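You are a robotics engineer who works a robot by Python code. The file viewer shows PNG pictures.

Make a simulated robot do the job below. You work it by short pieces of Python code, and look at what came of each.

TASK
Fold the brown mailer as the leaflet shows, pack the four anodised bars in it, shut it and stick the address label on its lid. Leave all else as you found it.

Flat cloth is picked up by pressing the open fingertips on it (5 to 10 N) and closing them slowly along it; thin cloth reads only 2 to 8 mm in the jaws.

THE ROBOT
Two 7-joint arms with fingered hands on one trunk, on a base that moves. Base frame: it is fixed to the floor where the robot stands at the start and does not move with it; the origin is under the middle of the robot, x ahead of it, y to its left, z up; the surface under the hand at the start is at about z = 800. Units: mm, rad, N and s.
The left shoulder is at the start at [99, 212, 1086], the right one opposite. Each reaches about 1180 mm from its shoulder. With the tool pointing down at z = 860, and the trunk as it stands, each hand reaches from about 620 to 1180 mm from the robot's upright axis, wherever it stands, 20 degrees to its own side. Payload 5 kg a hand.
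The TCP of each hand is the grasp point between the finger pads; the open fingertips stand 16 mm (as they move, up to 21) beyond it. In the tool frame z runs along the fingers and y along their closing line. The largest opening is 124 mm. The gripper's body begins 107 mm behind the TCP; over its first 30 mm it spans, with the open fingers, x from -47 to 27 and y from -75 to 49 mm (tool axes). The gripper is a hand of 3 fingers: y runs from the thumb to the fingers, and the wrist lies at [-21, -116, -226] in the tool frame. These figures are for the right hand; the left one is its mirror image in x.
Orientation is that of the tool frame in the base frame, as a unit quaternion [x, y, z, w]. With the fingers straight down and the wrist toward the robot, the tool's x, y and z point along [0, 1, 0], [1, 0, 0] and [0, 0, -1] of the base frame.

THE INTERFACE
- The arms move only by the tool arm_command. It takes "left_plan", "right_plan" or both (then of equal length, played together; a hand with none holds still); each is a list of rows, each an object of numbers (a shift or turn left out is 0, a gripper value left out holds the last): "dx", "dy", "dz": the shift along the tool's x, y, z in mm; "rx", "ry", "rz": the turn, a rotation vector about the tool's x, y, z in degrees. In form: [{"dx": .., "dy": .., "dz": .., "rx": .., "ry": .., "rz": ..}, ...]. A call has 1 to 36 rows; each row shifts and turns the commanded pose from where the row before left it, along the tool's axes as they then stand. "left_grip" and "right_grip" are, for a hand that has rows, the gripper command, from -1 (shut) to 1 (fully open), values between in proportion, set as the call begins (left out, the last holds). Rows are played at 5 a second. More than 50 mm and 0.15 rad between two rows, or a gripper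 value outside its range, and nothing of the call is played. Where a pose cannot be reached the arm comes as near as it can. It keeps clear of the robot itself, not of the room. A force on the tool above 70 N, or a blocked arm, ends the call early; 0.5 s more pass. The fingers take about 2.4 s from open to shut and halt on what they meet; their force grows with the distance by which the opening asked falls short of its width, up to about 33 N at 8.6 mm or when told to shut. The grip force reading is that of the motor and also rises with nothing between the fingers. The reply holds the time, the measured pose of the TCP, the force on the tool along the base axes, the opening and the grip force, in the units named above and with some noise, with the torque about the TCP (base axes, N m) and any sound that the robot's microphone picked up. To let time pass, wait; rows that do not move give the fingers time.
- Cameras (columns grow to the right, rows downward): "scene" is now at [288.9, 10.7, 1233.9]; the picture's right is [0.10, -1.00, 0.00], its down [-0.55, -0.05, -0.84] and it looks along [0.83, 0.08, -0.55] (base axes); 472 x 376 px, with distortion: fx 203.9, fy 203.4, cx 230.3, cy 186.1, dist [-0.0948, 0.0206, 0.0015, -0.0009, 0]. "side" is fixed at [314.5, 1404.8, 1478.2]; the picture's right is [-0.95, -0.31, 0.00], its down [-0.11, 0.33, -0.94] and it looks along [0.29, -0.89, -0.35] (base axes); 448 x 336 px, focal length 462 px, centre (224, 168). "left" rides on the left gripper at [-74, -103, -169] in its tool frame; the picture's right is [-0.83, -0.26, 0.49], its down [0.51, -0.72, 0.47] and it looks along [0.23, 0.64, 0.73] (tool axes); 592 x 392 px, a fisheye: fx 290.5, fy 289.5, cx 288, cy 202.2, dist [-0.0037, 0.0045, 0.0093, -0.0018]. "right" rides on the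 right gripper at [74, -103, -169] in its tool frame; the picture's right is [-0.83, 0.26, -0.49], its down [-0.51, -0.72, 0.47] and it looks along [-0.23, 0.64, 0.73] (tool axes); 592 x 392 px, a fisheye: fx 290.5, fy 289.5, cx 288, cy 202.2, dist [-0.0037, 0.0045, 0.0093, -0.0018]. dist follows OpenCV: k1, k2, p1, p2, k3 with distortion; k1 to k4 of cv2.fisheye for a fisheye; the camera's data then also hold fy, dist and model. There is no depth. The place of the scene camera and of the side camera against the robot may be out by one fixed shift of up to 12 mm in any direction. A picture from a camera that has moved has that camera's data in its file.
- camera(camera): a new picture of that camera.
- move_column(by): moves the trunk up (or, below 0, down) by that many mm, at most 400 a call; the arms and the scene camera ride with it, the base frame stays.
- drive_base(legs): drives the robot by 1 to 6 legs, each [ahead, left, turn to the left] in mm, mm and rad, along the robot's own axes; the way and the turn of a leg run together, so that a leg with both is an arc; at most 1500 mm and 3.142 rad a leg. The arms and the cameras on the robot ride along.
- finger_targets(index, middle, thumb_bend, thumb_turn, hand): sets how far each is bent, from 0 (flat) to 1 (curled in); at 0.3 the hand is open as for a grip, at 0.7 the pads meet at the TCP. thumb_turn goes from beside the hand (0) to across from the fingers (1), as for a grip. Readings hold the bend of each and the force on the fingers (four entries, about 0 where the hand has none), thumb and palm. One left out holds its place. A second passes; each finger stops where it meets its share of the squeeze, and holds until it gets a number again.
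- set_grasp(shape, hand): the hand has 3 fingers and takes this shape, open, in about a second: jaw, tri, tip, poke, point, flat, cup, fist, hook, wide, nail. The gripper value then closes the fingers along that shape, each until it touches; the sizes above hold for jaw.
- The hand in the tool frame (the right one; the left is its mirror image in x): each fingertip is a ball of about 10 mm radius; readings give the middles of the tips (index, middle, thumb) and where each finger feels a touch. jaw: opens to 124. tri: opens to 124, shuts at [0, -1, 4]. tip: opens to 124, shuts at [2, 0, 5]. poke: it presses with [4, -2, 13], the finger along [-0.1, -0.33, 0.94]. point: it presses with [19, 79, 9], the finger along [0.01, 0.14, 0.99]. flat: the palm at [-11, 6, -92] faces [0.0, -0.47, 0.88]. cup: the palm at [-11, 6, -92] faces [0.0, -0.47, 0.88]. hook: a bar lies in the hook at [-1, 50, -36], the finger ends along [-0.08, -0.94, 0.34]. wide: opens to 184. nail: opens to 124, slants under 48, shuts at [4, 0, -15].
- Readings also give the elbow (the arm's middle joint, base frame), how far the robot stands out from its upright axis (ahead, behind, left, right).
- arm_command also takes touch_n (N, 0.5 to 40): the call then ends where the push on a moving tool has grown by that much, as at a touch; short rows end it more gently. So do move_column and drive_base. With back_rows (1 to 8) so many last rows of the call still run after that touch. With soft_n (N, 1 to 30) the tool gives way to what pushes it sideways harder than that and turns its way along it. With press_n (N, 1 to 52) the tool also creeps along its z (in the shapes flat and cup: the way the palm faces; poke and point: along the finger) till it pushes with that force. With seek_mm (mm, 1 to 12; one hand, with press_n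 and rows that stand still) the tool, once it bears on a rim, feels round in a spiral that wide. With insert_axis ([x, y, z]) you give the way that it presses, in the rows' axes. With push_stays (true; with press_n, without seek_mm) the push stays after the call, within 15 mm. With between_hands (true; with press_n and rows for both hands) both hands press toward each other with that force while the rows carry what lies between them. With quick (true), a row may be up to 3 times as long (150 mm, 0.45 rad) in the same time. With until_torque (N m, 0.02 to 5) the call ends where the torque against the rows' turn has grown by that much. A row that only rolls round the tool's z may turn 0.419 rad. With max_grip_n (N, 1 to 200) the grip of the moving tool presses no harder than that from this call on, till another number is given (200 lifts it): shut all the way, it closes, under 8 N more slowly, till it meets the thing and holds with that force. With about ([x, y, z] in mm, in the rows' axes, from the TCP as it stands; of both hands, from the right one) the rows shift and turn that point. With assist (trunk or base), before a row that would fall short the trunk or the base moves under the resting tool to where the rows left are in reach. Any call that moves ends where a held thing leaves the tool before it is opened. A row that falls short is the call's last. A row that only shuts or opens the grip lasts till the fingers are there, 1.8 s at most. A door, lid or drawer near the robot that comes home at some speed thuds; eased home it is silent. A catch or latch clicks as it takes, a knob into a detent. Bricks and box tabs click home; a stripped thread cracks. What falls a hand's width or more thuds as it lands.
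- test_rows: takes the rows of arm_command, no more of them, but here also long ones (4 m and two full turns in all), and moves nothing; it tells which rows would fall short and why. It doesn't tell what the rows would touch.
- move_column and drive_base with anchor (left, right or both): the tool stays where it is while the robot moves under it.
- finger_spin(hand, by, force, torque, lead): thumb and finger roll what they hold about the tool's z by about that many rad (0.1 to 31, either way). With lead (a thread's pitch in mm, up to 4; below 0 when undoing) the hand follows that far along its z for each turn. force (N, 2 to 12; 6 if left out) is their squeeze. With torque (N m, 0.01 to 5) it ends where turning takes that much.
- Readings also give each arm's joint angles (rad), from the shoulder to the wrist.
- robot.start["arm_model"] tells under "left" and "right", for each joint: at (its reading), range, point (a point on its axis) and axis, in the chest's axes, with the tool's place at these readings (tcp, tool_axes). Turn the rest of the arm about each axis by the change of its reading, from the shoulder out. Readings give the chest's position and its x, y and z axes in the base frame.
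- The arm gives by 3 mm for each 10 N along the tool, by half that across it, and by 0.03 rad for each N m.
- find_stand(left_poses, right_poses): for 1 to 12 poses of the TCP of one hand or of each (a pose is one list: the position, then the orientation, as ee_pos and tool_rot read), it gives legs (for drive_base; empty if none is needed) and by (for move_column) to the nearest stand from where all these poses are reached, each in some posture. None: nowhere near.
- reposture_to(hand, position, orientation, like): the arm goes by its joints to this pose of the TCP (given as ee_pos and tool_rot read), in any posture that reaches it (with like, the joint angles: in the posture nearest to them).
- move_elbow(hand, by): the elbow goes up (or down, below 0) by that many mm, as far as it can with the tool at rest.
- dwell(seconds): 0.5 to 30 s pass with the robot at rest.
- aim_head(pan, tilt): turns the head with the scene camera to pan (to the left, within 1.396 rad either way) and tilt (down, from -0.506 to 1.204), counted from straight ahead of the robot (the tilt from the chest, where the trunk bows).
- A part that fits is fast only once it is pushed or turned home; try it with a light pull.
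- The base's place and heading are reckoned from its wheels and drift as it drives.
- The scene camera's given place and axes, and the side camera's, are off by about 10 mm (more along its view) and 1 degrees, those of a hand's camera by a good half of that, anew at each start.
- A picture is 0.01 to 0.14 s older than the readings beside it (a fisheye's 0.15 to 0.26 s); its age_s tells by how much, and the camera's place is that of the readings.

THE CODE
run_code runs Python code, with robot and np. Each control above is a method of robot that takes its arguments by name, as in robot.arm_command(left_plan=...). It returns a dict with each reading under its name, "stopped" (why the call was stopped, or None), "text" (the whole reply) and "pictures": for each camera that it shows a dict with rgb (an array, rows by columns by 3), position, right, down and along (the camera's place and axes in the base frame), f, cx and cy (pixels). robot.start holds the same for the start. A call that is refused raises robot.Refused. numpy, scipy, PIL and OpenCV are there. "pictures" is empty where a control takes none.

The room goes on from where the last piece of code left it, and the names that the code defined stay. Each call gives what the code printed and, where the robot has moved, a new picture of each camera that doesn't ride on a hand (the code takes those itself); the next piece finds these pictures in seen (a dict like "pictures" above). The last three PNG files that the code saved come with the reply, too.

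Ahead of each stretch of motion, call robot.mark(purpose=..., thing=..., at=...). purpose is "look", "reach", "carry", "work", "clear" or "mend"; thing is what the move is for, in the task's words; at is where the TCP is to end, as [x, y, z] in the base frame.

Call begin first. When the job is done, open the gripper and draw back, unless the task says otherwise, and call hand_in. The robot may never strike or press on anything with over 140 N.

Request:
begin()

```text
The code runs in /workdir/runs/start0.
time_s: 0.0
left_ee_pos: [810.5, 288.0, 1040.0]
left_tool_rot: [0.707, 0.707, 0.0, 0.0]
left_contact_force: [-0.6, 0.5, 0.0]
left_ft_torque: [-0.01, 0.02, 0.0]
left_finger_gap: 123.6
left_gripper_force: 0.0
left_shape: jaw
left_bend: [0.3, 0.3, 0.3, 0.97]
left_finger forces: [0.0, 0.1, 0.0, 0.0, 0.0, 0.1]
left_fingertips: [[-8.6, 70.7, 3.8], [15.4, 71.0, 5.1], [0.0, -72.8, 3.0]]
left_joint angles: [1.726, 0.658, -0.426, 1.798, 0.805, -1.901, 0.503]
left_elbow: [458.2, 491.2, 936.3]
right_ee_pos: [678.6, -394.0, 1023.6]
right_tool_rot: [0.707, 0.707, -0.001, 0.001]
right_contact_force: [-0.5, 0.1, 0.6]
right_ft_torque: [-0.01, -0.06, -0.04]
right_finger_gap: 123.7
right_gripper_force: 0.1
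right_shape: jaw
right_bend: [0.3, 0.3, 0.3, 0.97]
right_finger forces: [0.0, 0.0, 0.1, 0.0, 0.0, 0.0]
right_fingertips: [[8.4, 70.7, 4.3], [-16.1, 71.7, 5.5], [-0.3, -72.2, 1.5]]
right_joint angles: [0.377, 1.993, 0.386, 2.07, 1.545, -0.962, 0.771]
right_elbow: [185.6, -642.6, 1281.1]
trunk travel left (down, up): [-275.0, 288.0]
robot x, y, heading: [-2.9, 1.3, -0.0]
stands out: [906.0, 297.0, 587.0, 738.0]
chest position: [83.9, 0.6, 1098.1]
chest axes: [[0.8074, 0.0, -0.59], [0.0, 1.0, 0.0], [0.59, 0.0, 0.8074]]
head pan, tilt: [0.096, 0.581]
at 0 s; pictures: scene, side
```

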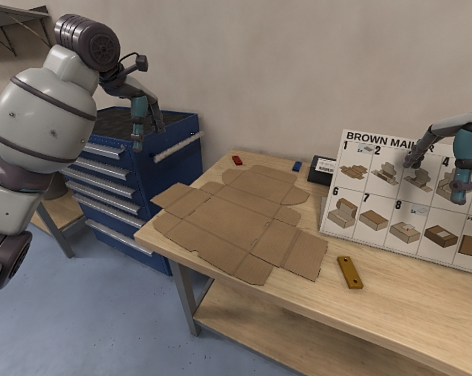

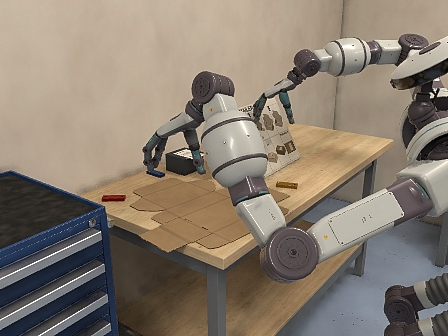

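```python
from PIL import Image
import cv2, json
print({k:(v if k!='pictures' else list(v.keys())) for k,v in robot.start.items() if k not in('text',)})
def save(p,name,s=2,box=None):
    im=Image.fromarray(p['rgb'])
    if box: im=im.crop(box)
    im=im.resize((int(im.width*s),int(im.height*s)),Image.LANCZOS); im.save(name)
P={}
for c in ['scene','left','right']:
    r=robot.camera(camera=c); P[c]=r['pictures'][c]
    print({k:v for k,v in P[c].items() if k!='rgb'})
    save(P[c],c+'.png',2.5 if c=='scene' else 2)
```

```text
{'stopped': None, 'time_s': 0.0, 'left_ee_pos': [810.5, 288.0, 1040.0], 'left_tool_rot': [0.707, 0.707, 0.0, 0.0], 'left_contact_force': [-0.6, 0.5, 0.0], 'left_ft_torque': [-0.01, 0.02, 0.0], 'left_finger_gap': 123.6, 'left_gripper_force': 0.0, 'left_shape': 'jaw', 'left_bend': [0.3, 0.3, 0.3, 0.97], 'left_finger forces': [0.0, 0.1, 0.0, 0.0, 0.0, 0.1], 'left_fingertips': [[-8.6, 70.7, 3.8], [15.4, 71.0, 5.1], [0.0, -72.8, 3.0]], 'left_joint angles': [1.726, 0.658, -0.426, 1.798, 0.805, -1.901, 0.503], 'left_elbow': [458.2, 491.2, 936.3], 'right_ee_pos': [678.6, -394.0, 1023.6], 'right_tool_rot': [0.707, 0.707, -0.001, 0.001], 'right_contact_force': [-0.5, 0.1, 0.6], 'right_ft_torque': [-0.01, -0.06, -0.04], 'right_finger_gap': 123.7, 'right_gripper_force': 0.1, 'right_shape': 'jaw', 'right_bend': [0.3, 0.3, 0.3, 0.97], 'right_finger forces': [0.0, 0.0, 0.1, 0.0, 0.0, 0.0], 'right_fingertips': [[8.4, 70.7, 4.3], [-16.1, 71.7, 5.5], [-0.3, -72.2, 1.5]], 'right_joint angles': [0.377, 1.993, 0.386, 2.07, 1.545, -0.962, 0.771], 'right_elbow': [185.6, -642.6, 1281.1], 'trunk travel left (down, up)': [-275.0, 288.0], 'robot x, y, heading': [-2.9, 1.3, -0.0], 'stands out': [906.0, 297.0, 587.0, 738.0], 'chest position': [83.9, 0.6, 1098.1], 'chest axes':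 [[0.8074, 0.0, -0.59], [0.0, 1.0, 0.0], [0.59, 0.0, 0.8074]], 'head pan, tilt': [0.096, 0.581], 'pictures': ['scene', 'right', 'left', 'side'], 'arm_model': {'left': {'at': [1.72683, 0.65764, -0.42586, 1.79751, 0.80372, -1.90136, 0.50318], 'range': [[-1.15192, 2.96706], [-0.40143, 2.56563], [-2.56563, 2.56563], [0.03491, 2.51327], [-2.86234, 2.86234], [-2.00713, 2.00713], [-3.00197, 3.00197]], 'point': [[20.0, 127.9, 0.0], [20.0, 211.7, 0.0], [132.2, 299.5, 17.6], [397.9, 492.4, 92.5], [416.1, 446.7, 229.8], [395.0, 309.8, 496.2], [447.6, 309.8, 480.3]], 'axis': [[0.0, -1.0, 0.0], [-0.1554, 0.0, 0.9879], [-0.7818, -0.6113, -0.123], [0.6141, -0.7207, -0.3216], [0.0705, 0.456, -0.8872], [-0.1398, -0.8761, -0.4614], [-0.9571, 0.0001, 0.2898]], 'slides': [False, False, False, False, False, False, False], 'tcp': [621.5, 288.5, 382.4], 'tool_axes': [[0.0, 1.0, -0.0002], [0.8075, 0.0001, 0.5899], [0.5899, -0.0002, -0.8075]]}, 'right': {'at': [0.37699, 1.99317, 0.38572, 2.07066, 1.54409, -0.9615, 0.77213], 'range': [[-1.15192, 2.96706], [-0.40143, 2.56563], [-2.56563, 2.56563], [0.03491, 2.51327], [-2.86234, 2.86234], [-2.00713, 2.00713], [-3.00197, 3.00197]], 'point': [[20.0, -128.0, 0.0], [20.0, -211.7, 0.0], [-1.7, -342.6, 54.7], [-25.8, -642.6, 206.0], [83.5, -587.8, 285.4], [299.0, -415.8, 404.5], [351.6, -415.8, 388.6]], 'axis': [[0.0, -1.0, 0.0], [-0.9298, 0.0, -0.3681], [-0.1509, -0.9121, 0.3811], [-0.6609, 0.3797, 0.6473], [0.7175, 0.5726, 0.3967], [0.2022, -0.7162, 0.668], [0.9572, 0.0004, -0.2894]], 'slides': [False, False, False, False, False, False, False], 'tcp': [525.6, -394.4, 290.9], 'tool_axes': [[-0.0005, 1.0, -0.0002], [0.8072, 0.0005, 0.5903], [0.5903, 0.0001, -0.8072]]}}}
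{'position': array([ 288.9,   10.7, 1233.9]), 'right': array([ 0.0964, -0.9953,  0.    ]), 'down': array([-0.5462, -0.0529, -0.836 ]), 'along': array([ 0.8321,  0.0806, -0.5487]), 'f': 203.9, 'cx': 230.3, 'cy': 186.1, 'fy': 203.4, 'dist': array([-0.0948,  0.0206,  0.0015, -0.0009,  0.    ]), 'model': 'radial', 'age_s': 0.042}
{'position': array([ 707.1,  215.7, 1208.8]), 'right': array([-0.2619, -0.8298, -0.4926]), 'down': array([-0.7209,  0.5077, -0.4718]), 'along': array([ 0.6416,  0.2315, -0.7313]), 'f': 290.5, 'cx': 288.0, 'cy': 202.2, 'fy': 289.5, 'dist': array([-0.0037,  0.0045,  0.0093, -0.0018]), 'model': 'fisheye', 'age_s': 0.21}
{'position': array([ 576.9, -320.4, 1191.5]), 'right': array([ 0.2611, -0.8306,  0.4917]), 'down': array([-0.7208, -0.5066, -0.473 ]), 'along': array([ 0.642 , -0.2309, -0.731 ]), 'f': 290.5, 'cx': 288.0, 'cy': 202.2, 'fy': 289.5, 'dist': array([-0.0037,  0.0045,  0.0093, -0.0018]), 'model': 'fisheye', 'age_s': 0.163}
at 0 s; pictures: scene.png, left.png, right.png
```

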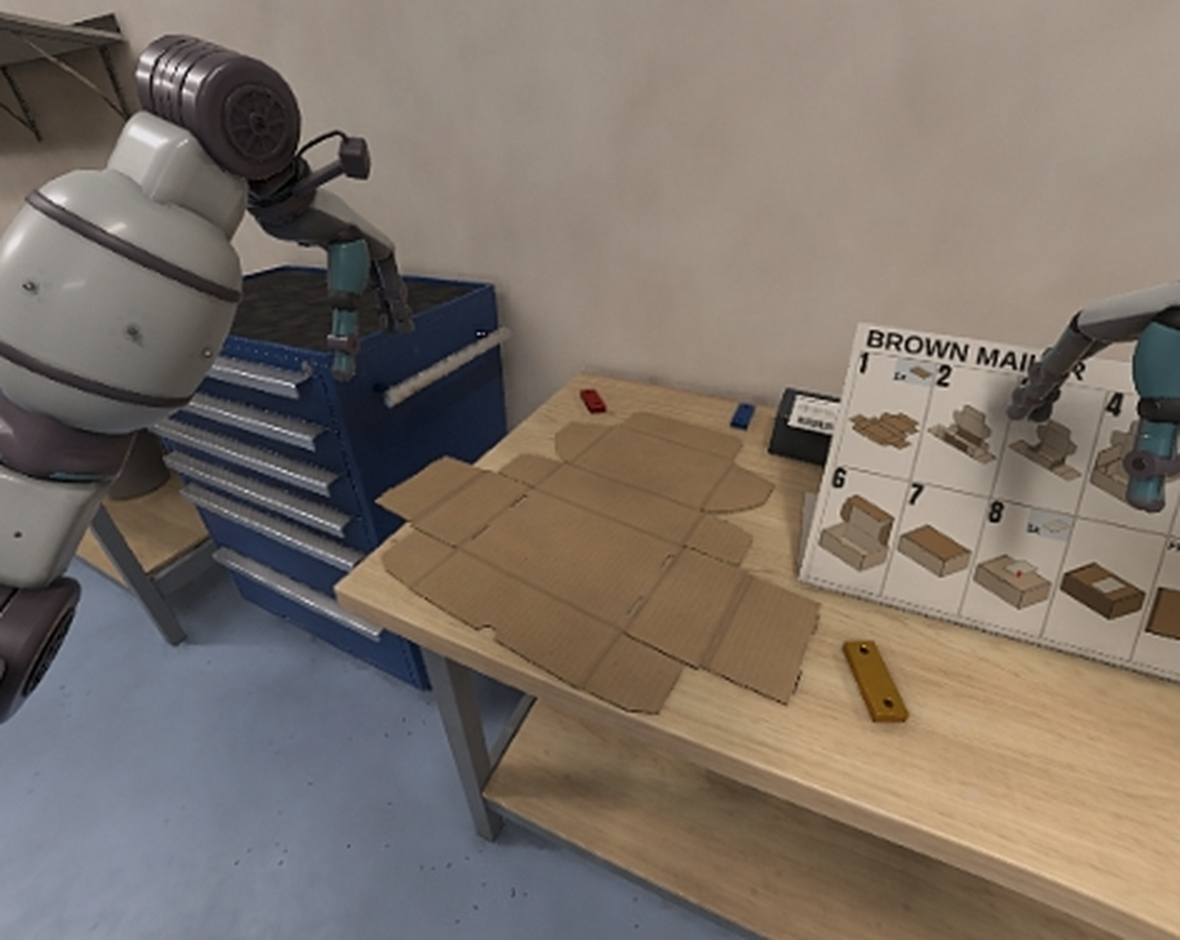

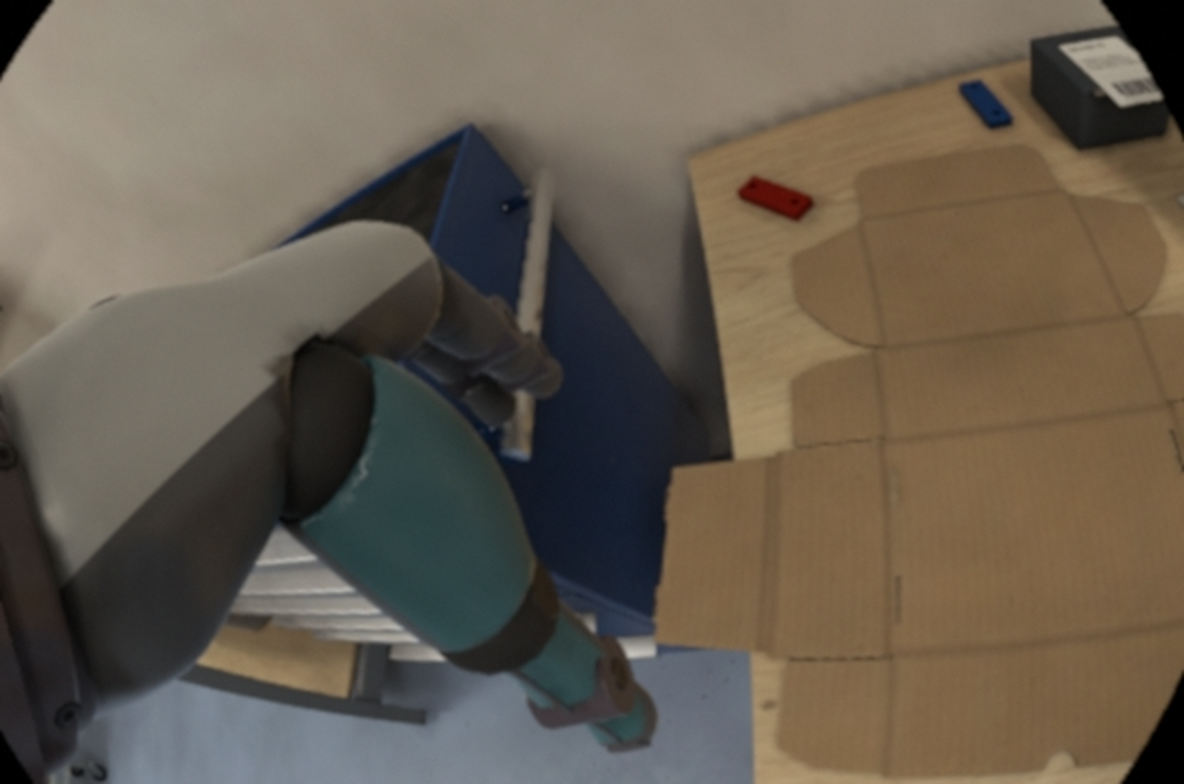

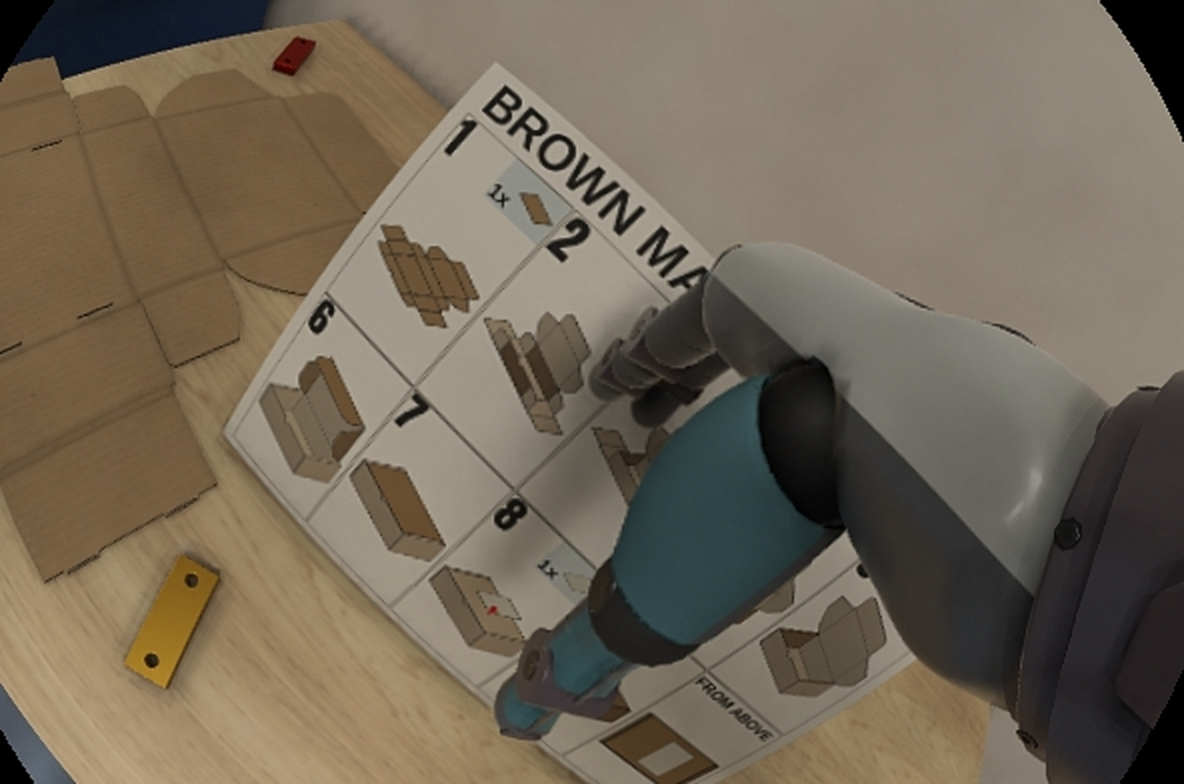

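```python
from scipy.spatial.transform import Rotation as Rot
def ray(p,uv):
    uv=np.array(uv,float).reshape(-1,1,2)
    K=np.array([[p['f'],0,p['cx']],[0,p.get('fy',p['f']),p['cy']],[0,0,1]],float)
    m=p.get('model')
    if m=='fisheye':
        d=np.array(p['dist'],float)
        x=(uv[:,0,0]-K[0,2])/K[0,0]; y=(uv[:,0,1]-K[1,2])/K[1,1]
        td=np.hypot(x,y); t=td.copy()
        for _ in range(30):
            f=t*(1+d[0]*t**2+d[1]*t**4+d[2]*t**6+d[3]*t**8)-td
            t-=f/(1+3*d[0]*t**2+5*d[1]*t**4+7*d[2]*t**6+9*d[3]*t**8)
        s=np.sin(t)/np.maximum(td,1e-9)
        v=np.c_[x*s,y*s,np.cos(t)]
    else:
        d=np.array(p.get('dist',np.zeros(5)),float)
        n=cv2.undistortPointsIter(uv,K,d,None,None,(cv2.TERM_CRITERIA_COUNT|cv2.TERM_CRITERIA_EPS,50,1e-9)).reshape(-1,2)
        v=np.c_[n,np.ones(len(n))]
    M=np.array([p['right'],p['down'],p['along']],float)
    v=v@M
    return v/np.linalg.norm(v,axis=1,keepdims=True)
def onz(p,uv,z=800):
    r=ray(p,uv); o=np.array(p['position'],float)
    t=(z-o[2])/r[:,2]
    return o+r*t[:,None]
def proj(p,X):
    X=np.array(X,float).reshape(-1,3)-np.array(p['position'],float)
    M=np.array([p['right'],p['down'],p['along']],float)
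    c=X@M.T
    fy=p.get('fy',p['f'])
    if p.get('model')=='fisheye':
        d=p['dist']; r=np.hypot(c[:,0],c[:,1]); t=np.arctan2(r,c[:,2])
        td=t*(1+d[0]*t**2+d[1]*t**4+d[2]*t**6+d[3]*t**8)
        s=td/np.maximum(r,1e-9)
        return np.c_[p['cx']+p['f']*c[:,0]*s,p['cy']+fy*c[:,1]*s]
    d=np.array(p.get('dist',np.zeros(5)),float)
    x=c[:,0]/c[:,2]; y=c[:,1]/c[:,2]; r2=x*x+y*y
    k=1+d[0]*r2+d[1]*r2**2+d[4]*r2**3
    xd=x*k+2*d[2]*x*y+d[3]*(r2+2*x*x); yd=y*k+d[2]*(r2+2*y*y)+2*d[3]*x*y
    return np.c_[p['cx']+p['f']*xd,p['cy']+fy*yd]
P['side']=robot.camera(camera='side')['pictures']['side']
P0=dict(P)
save(P['side'],'side.png',3)
robot.mark(purpose='look',thing='leaflet',at=[678.6,-394,1023.6])
r=robot.aim_head(pan=-0.6,tilt=0.581)
print(r['text'])
p=robot.camera(camera='scene')['pictures']['scene']; P0['scene2']=p
save(p,'scene.png',3)
```

```text
time_s: 1.5
left_ee_pos: [810.5, 288.0, 1040.0]
left_tool_rot: [0.707, 0.707, 0.0, 0.0]
left_contact_force: [-0.1, 0.5, -0.5]
left_ft_torque: [-0.02, -0.01, 0.0]
left_finger_gap: 123.6
left_gripper_force: 0.1
left_shape: jaw
left_bend: [0.3, 0.3, 0.3, 0.97]
left_finger forces: [0.1, 0.1, 0.0, 0.0, 0.0, 0.1]
left_fingertips: [[-8.6, 70.7, 3.8], [15.4, 71.0, 5.1], [0.0, -72.8, 3.0]]
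left_joint angles: [1.726, 0.658, -0.426, 1.798, 0.805, -1.901, 0.503]
left_elbow: [458.2, 491.2, 936.3]
right_ee_pos: [678.6, -394.0, 1023.6]
right_tool_rot: [0.707, 0.707, -0.001, 0.001]
right_contact_force: [-0.4, -1.6, 0.1]
right_ft_torque: [-0.01, -0.01, -0.02]
right_finger_gap: 123.4
right_gripper_force: 0.1
right_shape: jaw
right_bend: [0.3, 0.3, 0.3, 0.97]
right_finger forces: [0.1, 0.1, 0.0, 0.0, 0.1, 0.0]
right_fingertips: [[8.4, 70.7, 4.3], [-16.1, 71.7, 5.5], [-0.3, -72.2, 1.5]]
right_joint angles: [0.377, 1.993, 0.386, 2.07, 1.545, -0.962, 0.771]
right_elbow: [185.6, -642.6, 1281.1]
trunk travel left (down, up): [-275.0, 288.0]
robot x, y, heading: [-2.9, 1.3, -0.0]
stands out: [906.0, 297.0, 587.0, 738.0]
chest position: [83.9, 0.6, 1098.1]
chest axes: [[0.8074, 0.0, -0.59], [0.0, 1.0, 0.0], [0.59, 0.0, 0.8074]]
head pan, tilt: [-0.599, 0.581]
at 1 s; pictures: scene, side, side.png, scene.png
```

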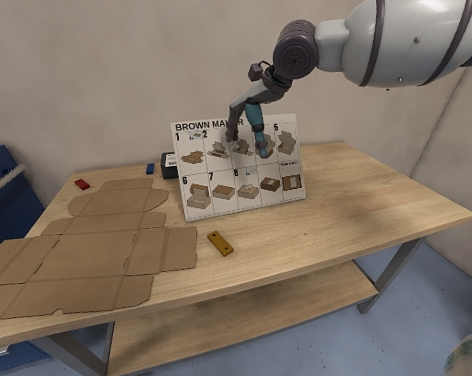

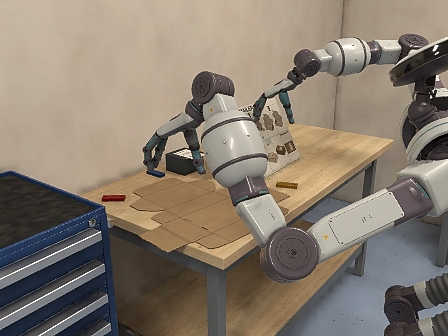

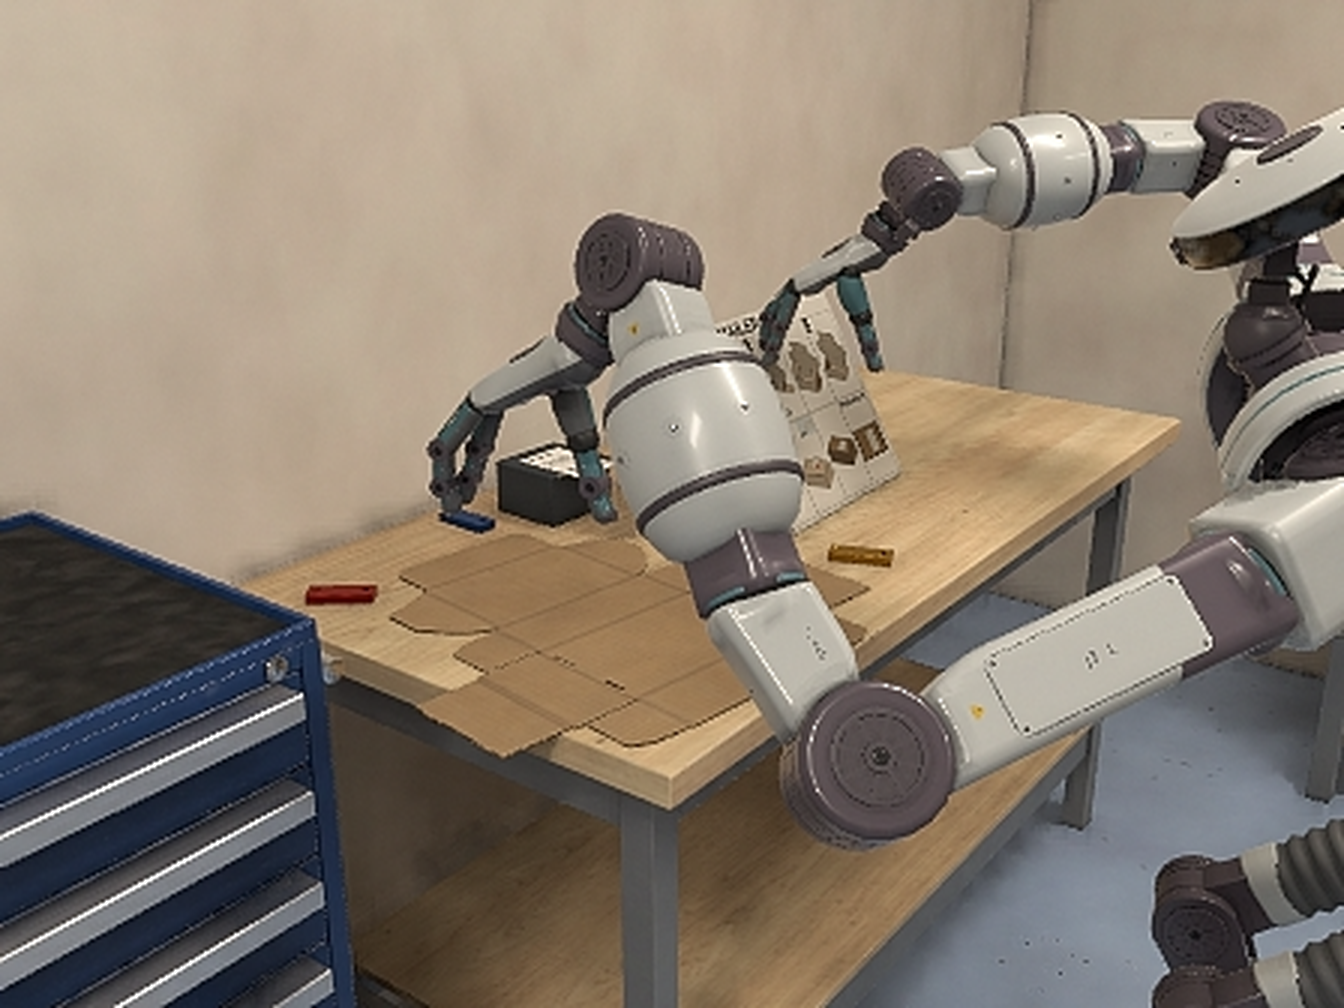

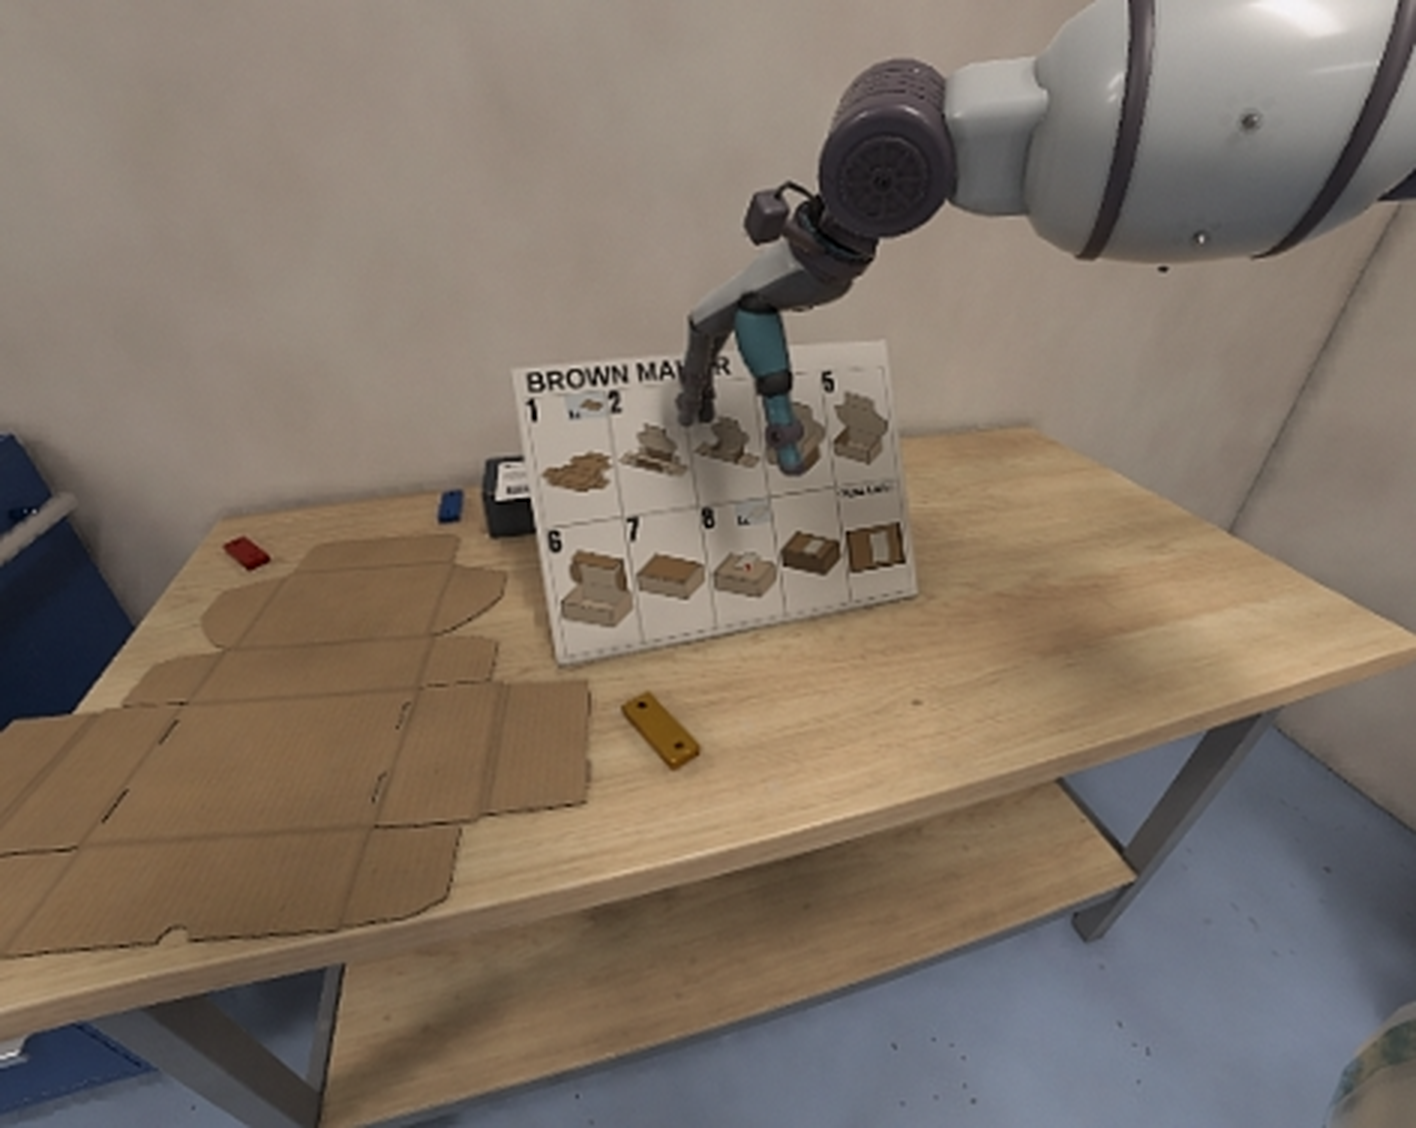

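```python
def topview(p,x0,x1,y0,y1,z=800,s=1.0,O=np.zeros(2),th=0,grid=50):
    # rows: x decreasing, cols: y decreasing ; in frame (O,th)
    xs=np.arange(x1,x0,-1/s); ys=np.arange(y1,y0,-1/s)
    X,Y=np.meshgrid(xs,ys,indexing='ij')
    c,sn=np.cos(th),np.sin(th)
    W=np.c_[O[0]+c*X.ravel()-sn*Y.ravel(),O[1]+sn*X.ravel()+c*Y.ravel(),np.full(X.size,z)]
    uv=proj(p,W).astype(np.float32)
    d=(W-p['position']); cosang=d@np.array(p['along'])/np.linalg.norm(d,axis=1)
    uv[cosang<0.3]=-10
    im=cv2.remap(p['rgb'],uv[:,0].reshape(X.shape),uv[:,1].reshape(X.shape),cv2.INTER_CUBIC)
    im=np.ascontiguousarray(im)
    if grid:
        ov=im.copy()
        for x in range(int(np.ceil(x0/grid)*grid),int(x1)+1,grid):
            r=int((x1-x)*s); cv2.line(ov,(0,r),(im.shape[1],r),(0,255,255),1); cv2.putText(im,str(x),(2,r-2),0,0.4,(255,255,0),1)
        for y in range(int(np.ceil(y0/grid)*grid),int(y1)+1,grid):
            q=int((y1-y)*s); cv2.line(ov,(q,0),(q,im.shape[0]),(0,255,255),1); cv2.putText(im,str(y),(q+2,12),0,0.4,(255,255,0),1)
        im=cv2.addWeighted(im,0.8,ov,0.2,0)
    return im
for n in ['scene','left','scene2']:
    Image.fromarray(topview(P0[n],400,1400,-700,400,s=1.1,grid=100)).save('top_'+n+'.png')
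```

```text
at 1 s; pictures: top_scene.png, top_left.png, top_scene2.png
```

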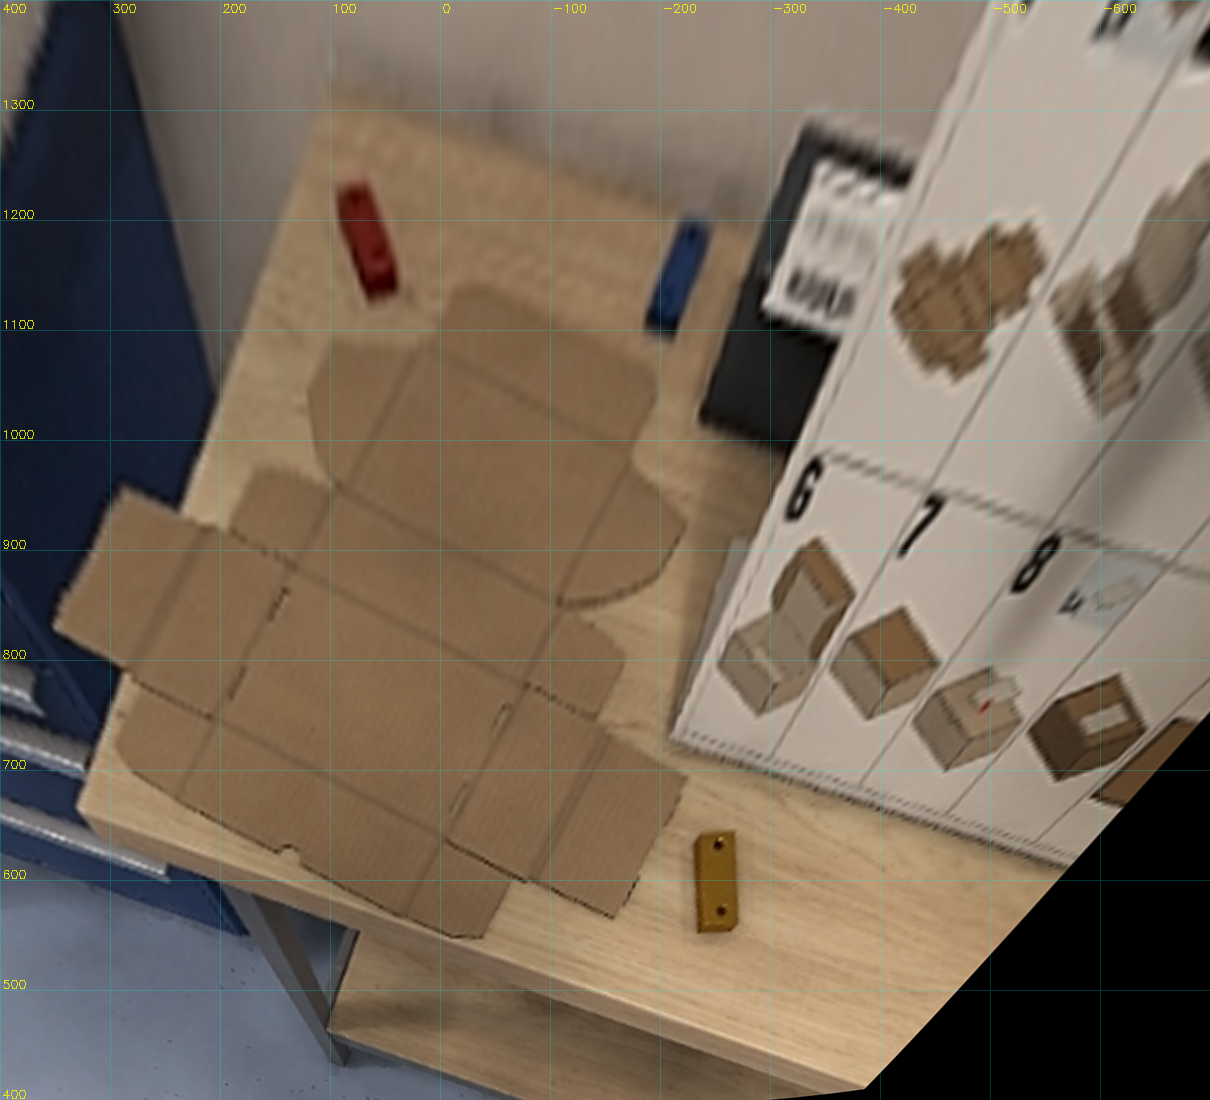

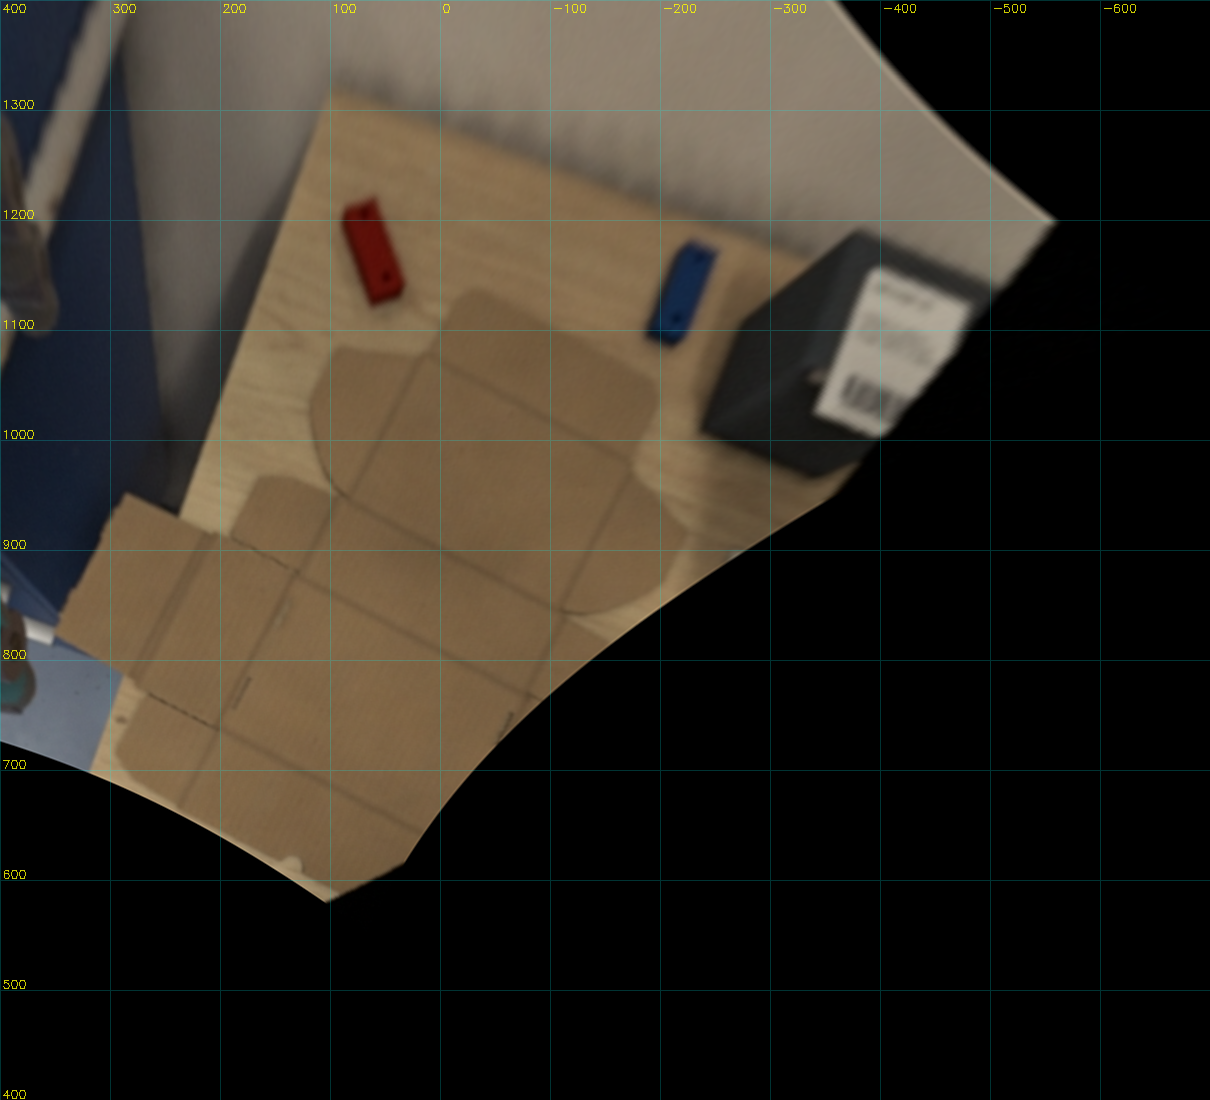

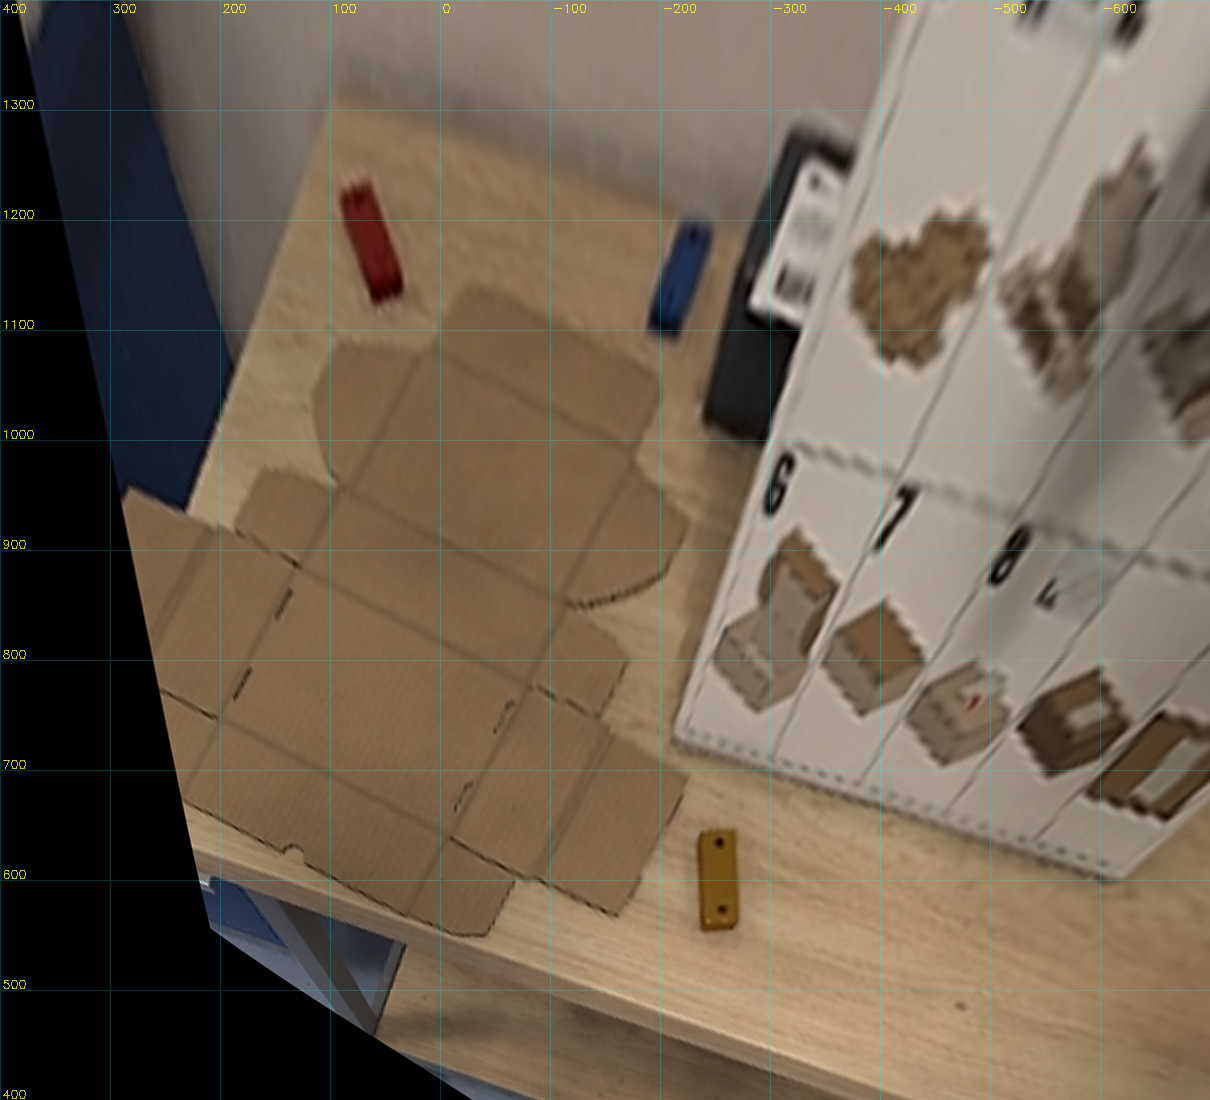

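```python
def tri(obs):
    A=np.zeros((3,3));b=np.zeros(3)
    for p,uv in obs:
        r=ray(p,uv)[0]; M=np.eye(3)-np.outer(r,r); A+=M; b+=M@np.array(p['position'],float)
    X=np.linalg.solve(A,b)
    return X,[np.round(proj(p,X)[0]-uv,1) for p,uv in obs]
print('top left',tri([(P0['scene2'],np.array([513,369])/3),(P0['right'],np.array([497,63])/2),(P0['scene'],np.array([858,323])/2.5)]))
print('bot left',tri([(P0['scene2'],np.array([557,663])/3),(P0['right'],np.array([222,432])/2),(P0['scene'],np.array([799,579])/2.5)]))
print('bot right',onz(P0['scene2'],np.array([917,596])/3,803))
print('top right',onz(P0['scene2'],np.array([884,340])/3,1080))
def planeview(p,O,ex,ey,w,h,s=2):
    X,Y=np.meshgrid(np.arange(0,w,1/s),np.arange(0,h,1/s))
    W=O+X.ravel()[:,None]*ex+Y.ravel()[:,None]*ey
    uv=proj(p,W).astype(np.float32)
    return cv2.remap(p['rgb'],uv[:,0].reshape(X.shape),uv[:,1].reshape(X.shape),cv2.INTER_CUBIC)
TL=tri([(P0['scene2'],np.array([513,369])/3),(P0['right'],np.array([497,63])/2)])[0]
BL=tri([(P0['scene2'],np.array([557,663])/3),(P0['right'],np.array([222,432])/2)])[0]
BR=onz(P0['scene2'],np.array([917,596])/3,BL[2])[0]
ex=(BR-BL)/np.linalg.norm(BR-BL); ey=(BL-TL)/np.linalg.norm(BL-TL)
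# average several pictures to lower the noise
def avg(cam,n=6):
    ps=[robot.camera(camera=cam)['pictures'][cam] for _ in range(n)]
    p=dict(ps[-1]); p['rgb']=np.mean([q['rgb'] for q in ps],axis=0).round().astype(np.uint8); return p
pr=avg('right'); ps=avg('scene')
Image.fromarray(planeview(pr,TL,ex,ey,np.linalg.norm(BR-BL),np.linalg.norm(BL-TL),3.5)).save('a.png')
Image.fromarray(planeview(ps,TL,ex,ey,np.linalg.norm(BR-BL),np.linalg.norm(BL-TL),3.5)).save('b.png')
print(robot.camera(camera='scene')['text'][:100])
```

```text
top left (array([ 868.79192566, -256.01196865, 1063.02576165]), [array([-0.5,  0.3]), array([ 1.1, -2. ]), array([0.6, 0.7])])
bot left (array([ 723.58375355, -208.15731306,  806.49018993]), [array([-0.1,  0.2]), array([0.1, 0.3]), array([ 0.1, -0.3])])
bot right [[ 593.10434081 -609.45321443  803.        ]]
top right [[ 698.42721377 -604.73235787 1080.        ]]
taken
at 1 s; pictures: a.png, b.png
```

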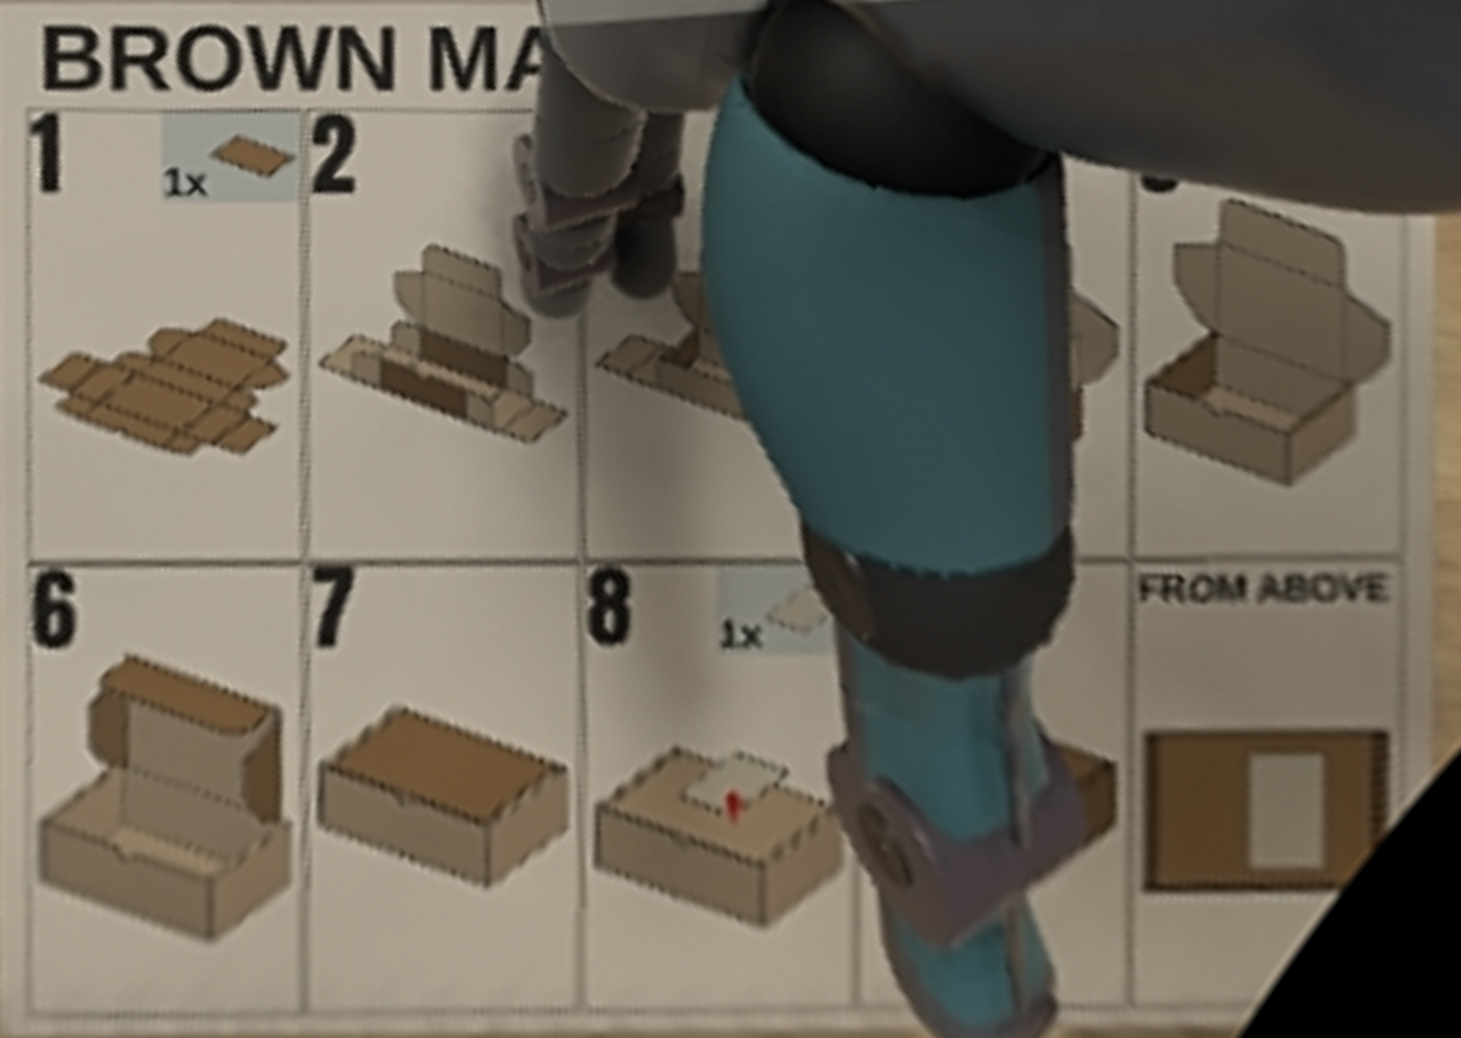

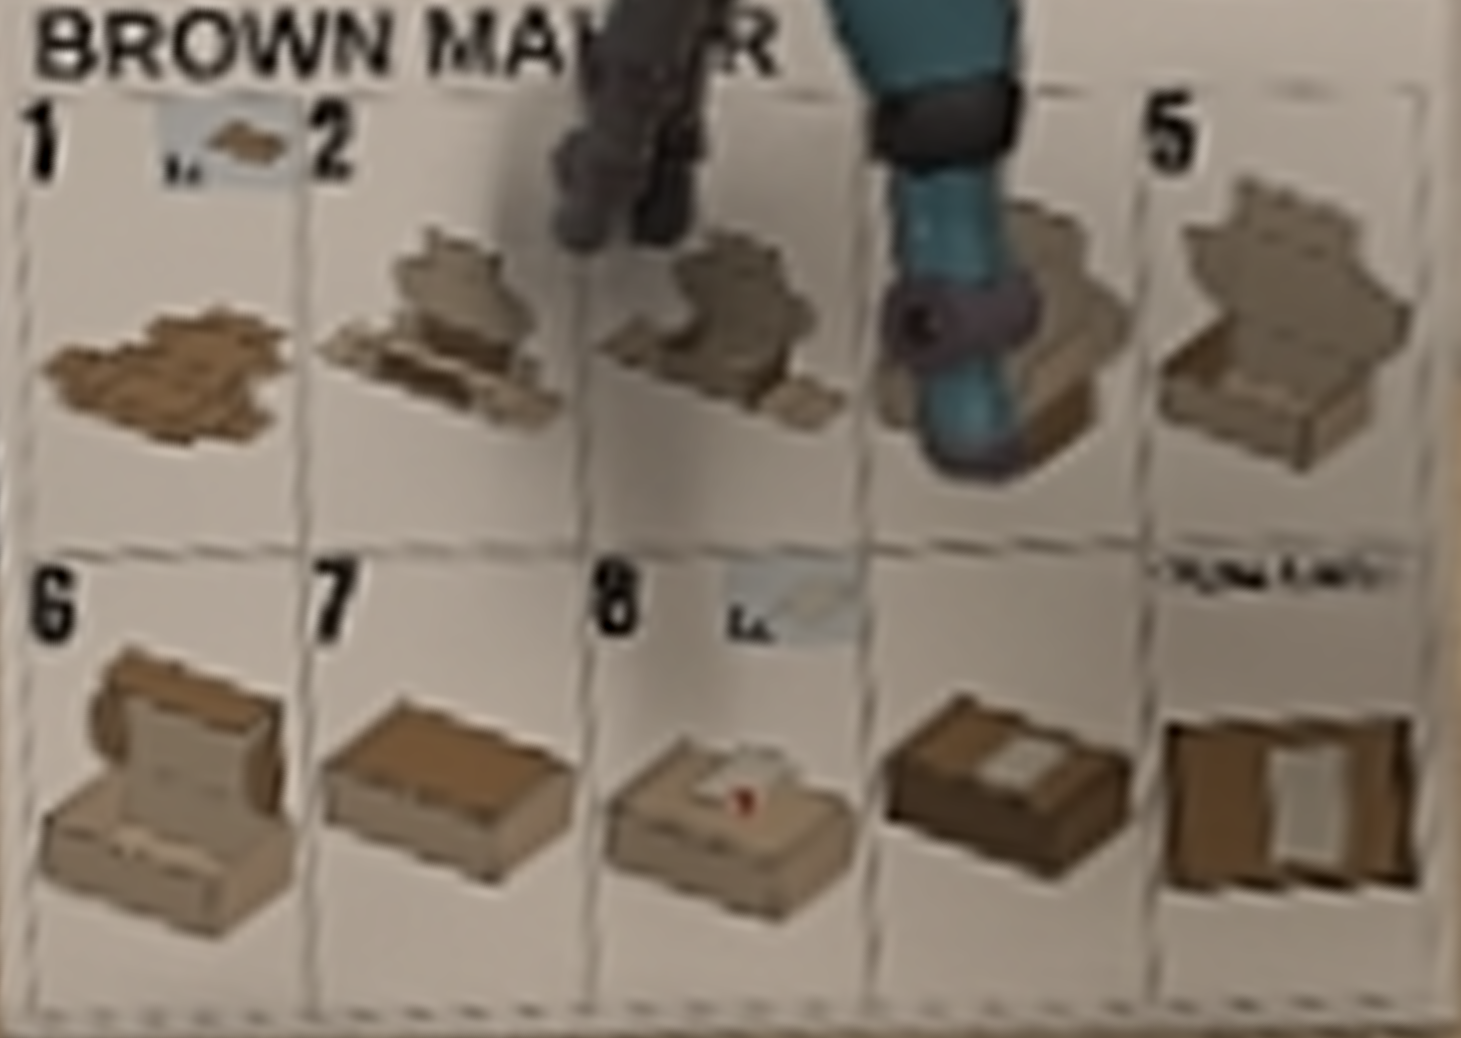

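```python
import time
S=P0['scene'];Lc=P0['left'];Sd=P0['side'];S2=P0['scene2'];Rc=P0['right']
print('table FL',tri([(S,np.array([335,587])/2.5),(Sd,np.array([670,776])/3)]))
print('table BL',tri([(S,np.array([583,371])/2.5),(Lc,np.array([690,158])/2),(Rc,np.array([345,19])/2)]))
print('table FR',tri([(S2,np.array([1416,640])/3),(Sd,np.array([1182,419])/3)]), onz(S2,np.array([1416,640])/3))
print('cart back right top',tri([(S,np.array([495,283])/2.5),(Lc,np.array([471,124])/2)]))
print('cart front right top',tri([(S,np.array([325,352])/2.5),(Sd,np.array([313,620])/3)]))
print('handle near end',tri([(S,np.array([388,398])/2.5),(Lc,np.array([516,458])/2),(Sd,np.array([338,668])/3)]))
print('handle far end',tri([(S,np.array([507,332])/2.5),(Lc,np.array([543,174])/2)]))
pl=avg('left'); 
th=np.radians(-27.4); O=np.array([761,62.])
Image.fromarray(topview(pl,-200,420,-300,320,z=802,s=2,O=O,th=th,grid=50)).save('a.png')
Image.fromarray(topview(pr,-200,420,-300,320,z=802,s=2,O=O,th=th,grid=50)).save('b.png')
Image.fromarray(topview(S,-200,420,-300,320,z=802,s=2,O=O,th=th,grid=50)).save('c.png')
```

```text
table FL (array([672.56579541, 336.74820434, 785.15840699]), [array([-0.4,  1.1]), array([-0.8, -0.9])])
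table BL (array([1330.22201406,   94.80853834,  795.0452275 ]), [array([0.1, 0.2]), array([-0.9, -1.9]), array([-1.2,  1. ])])
table FR (array([  184.35469391, -1191.99377797,   734.3092887 ]), [array([-2.5, -0.6]), array([ 1.4, -0.2])]) [[  189.31989758 -1046.72268225   800.        ]]
cart back right top (array([1395.46651114,  295.02876188,  966.37926199]), [array([-0.2,  0.2]), array([ 0.1, -0.7])])
cart front right top (array([963.37360541, 456.16352154, 961.47348069]), [array([-0.3,  1.9]), array([-1. , -2.5])])
handle near end (array([988.56572999, 384.71703086, 874.04770484]), [array([-0.6,  1.9]), array([-0.5, -1.5]), array([-0.5, -2. ])])
handle far end (array([1338.69812309,  260.66554802,  877.52734097]), [array([ 0.1, -0.1]), array([-0. ,  0.3])])
at 1 s; pictures: a.png, b.png, c.png
```

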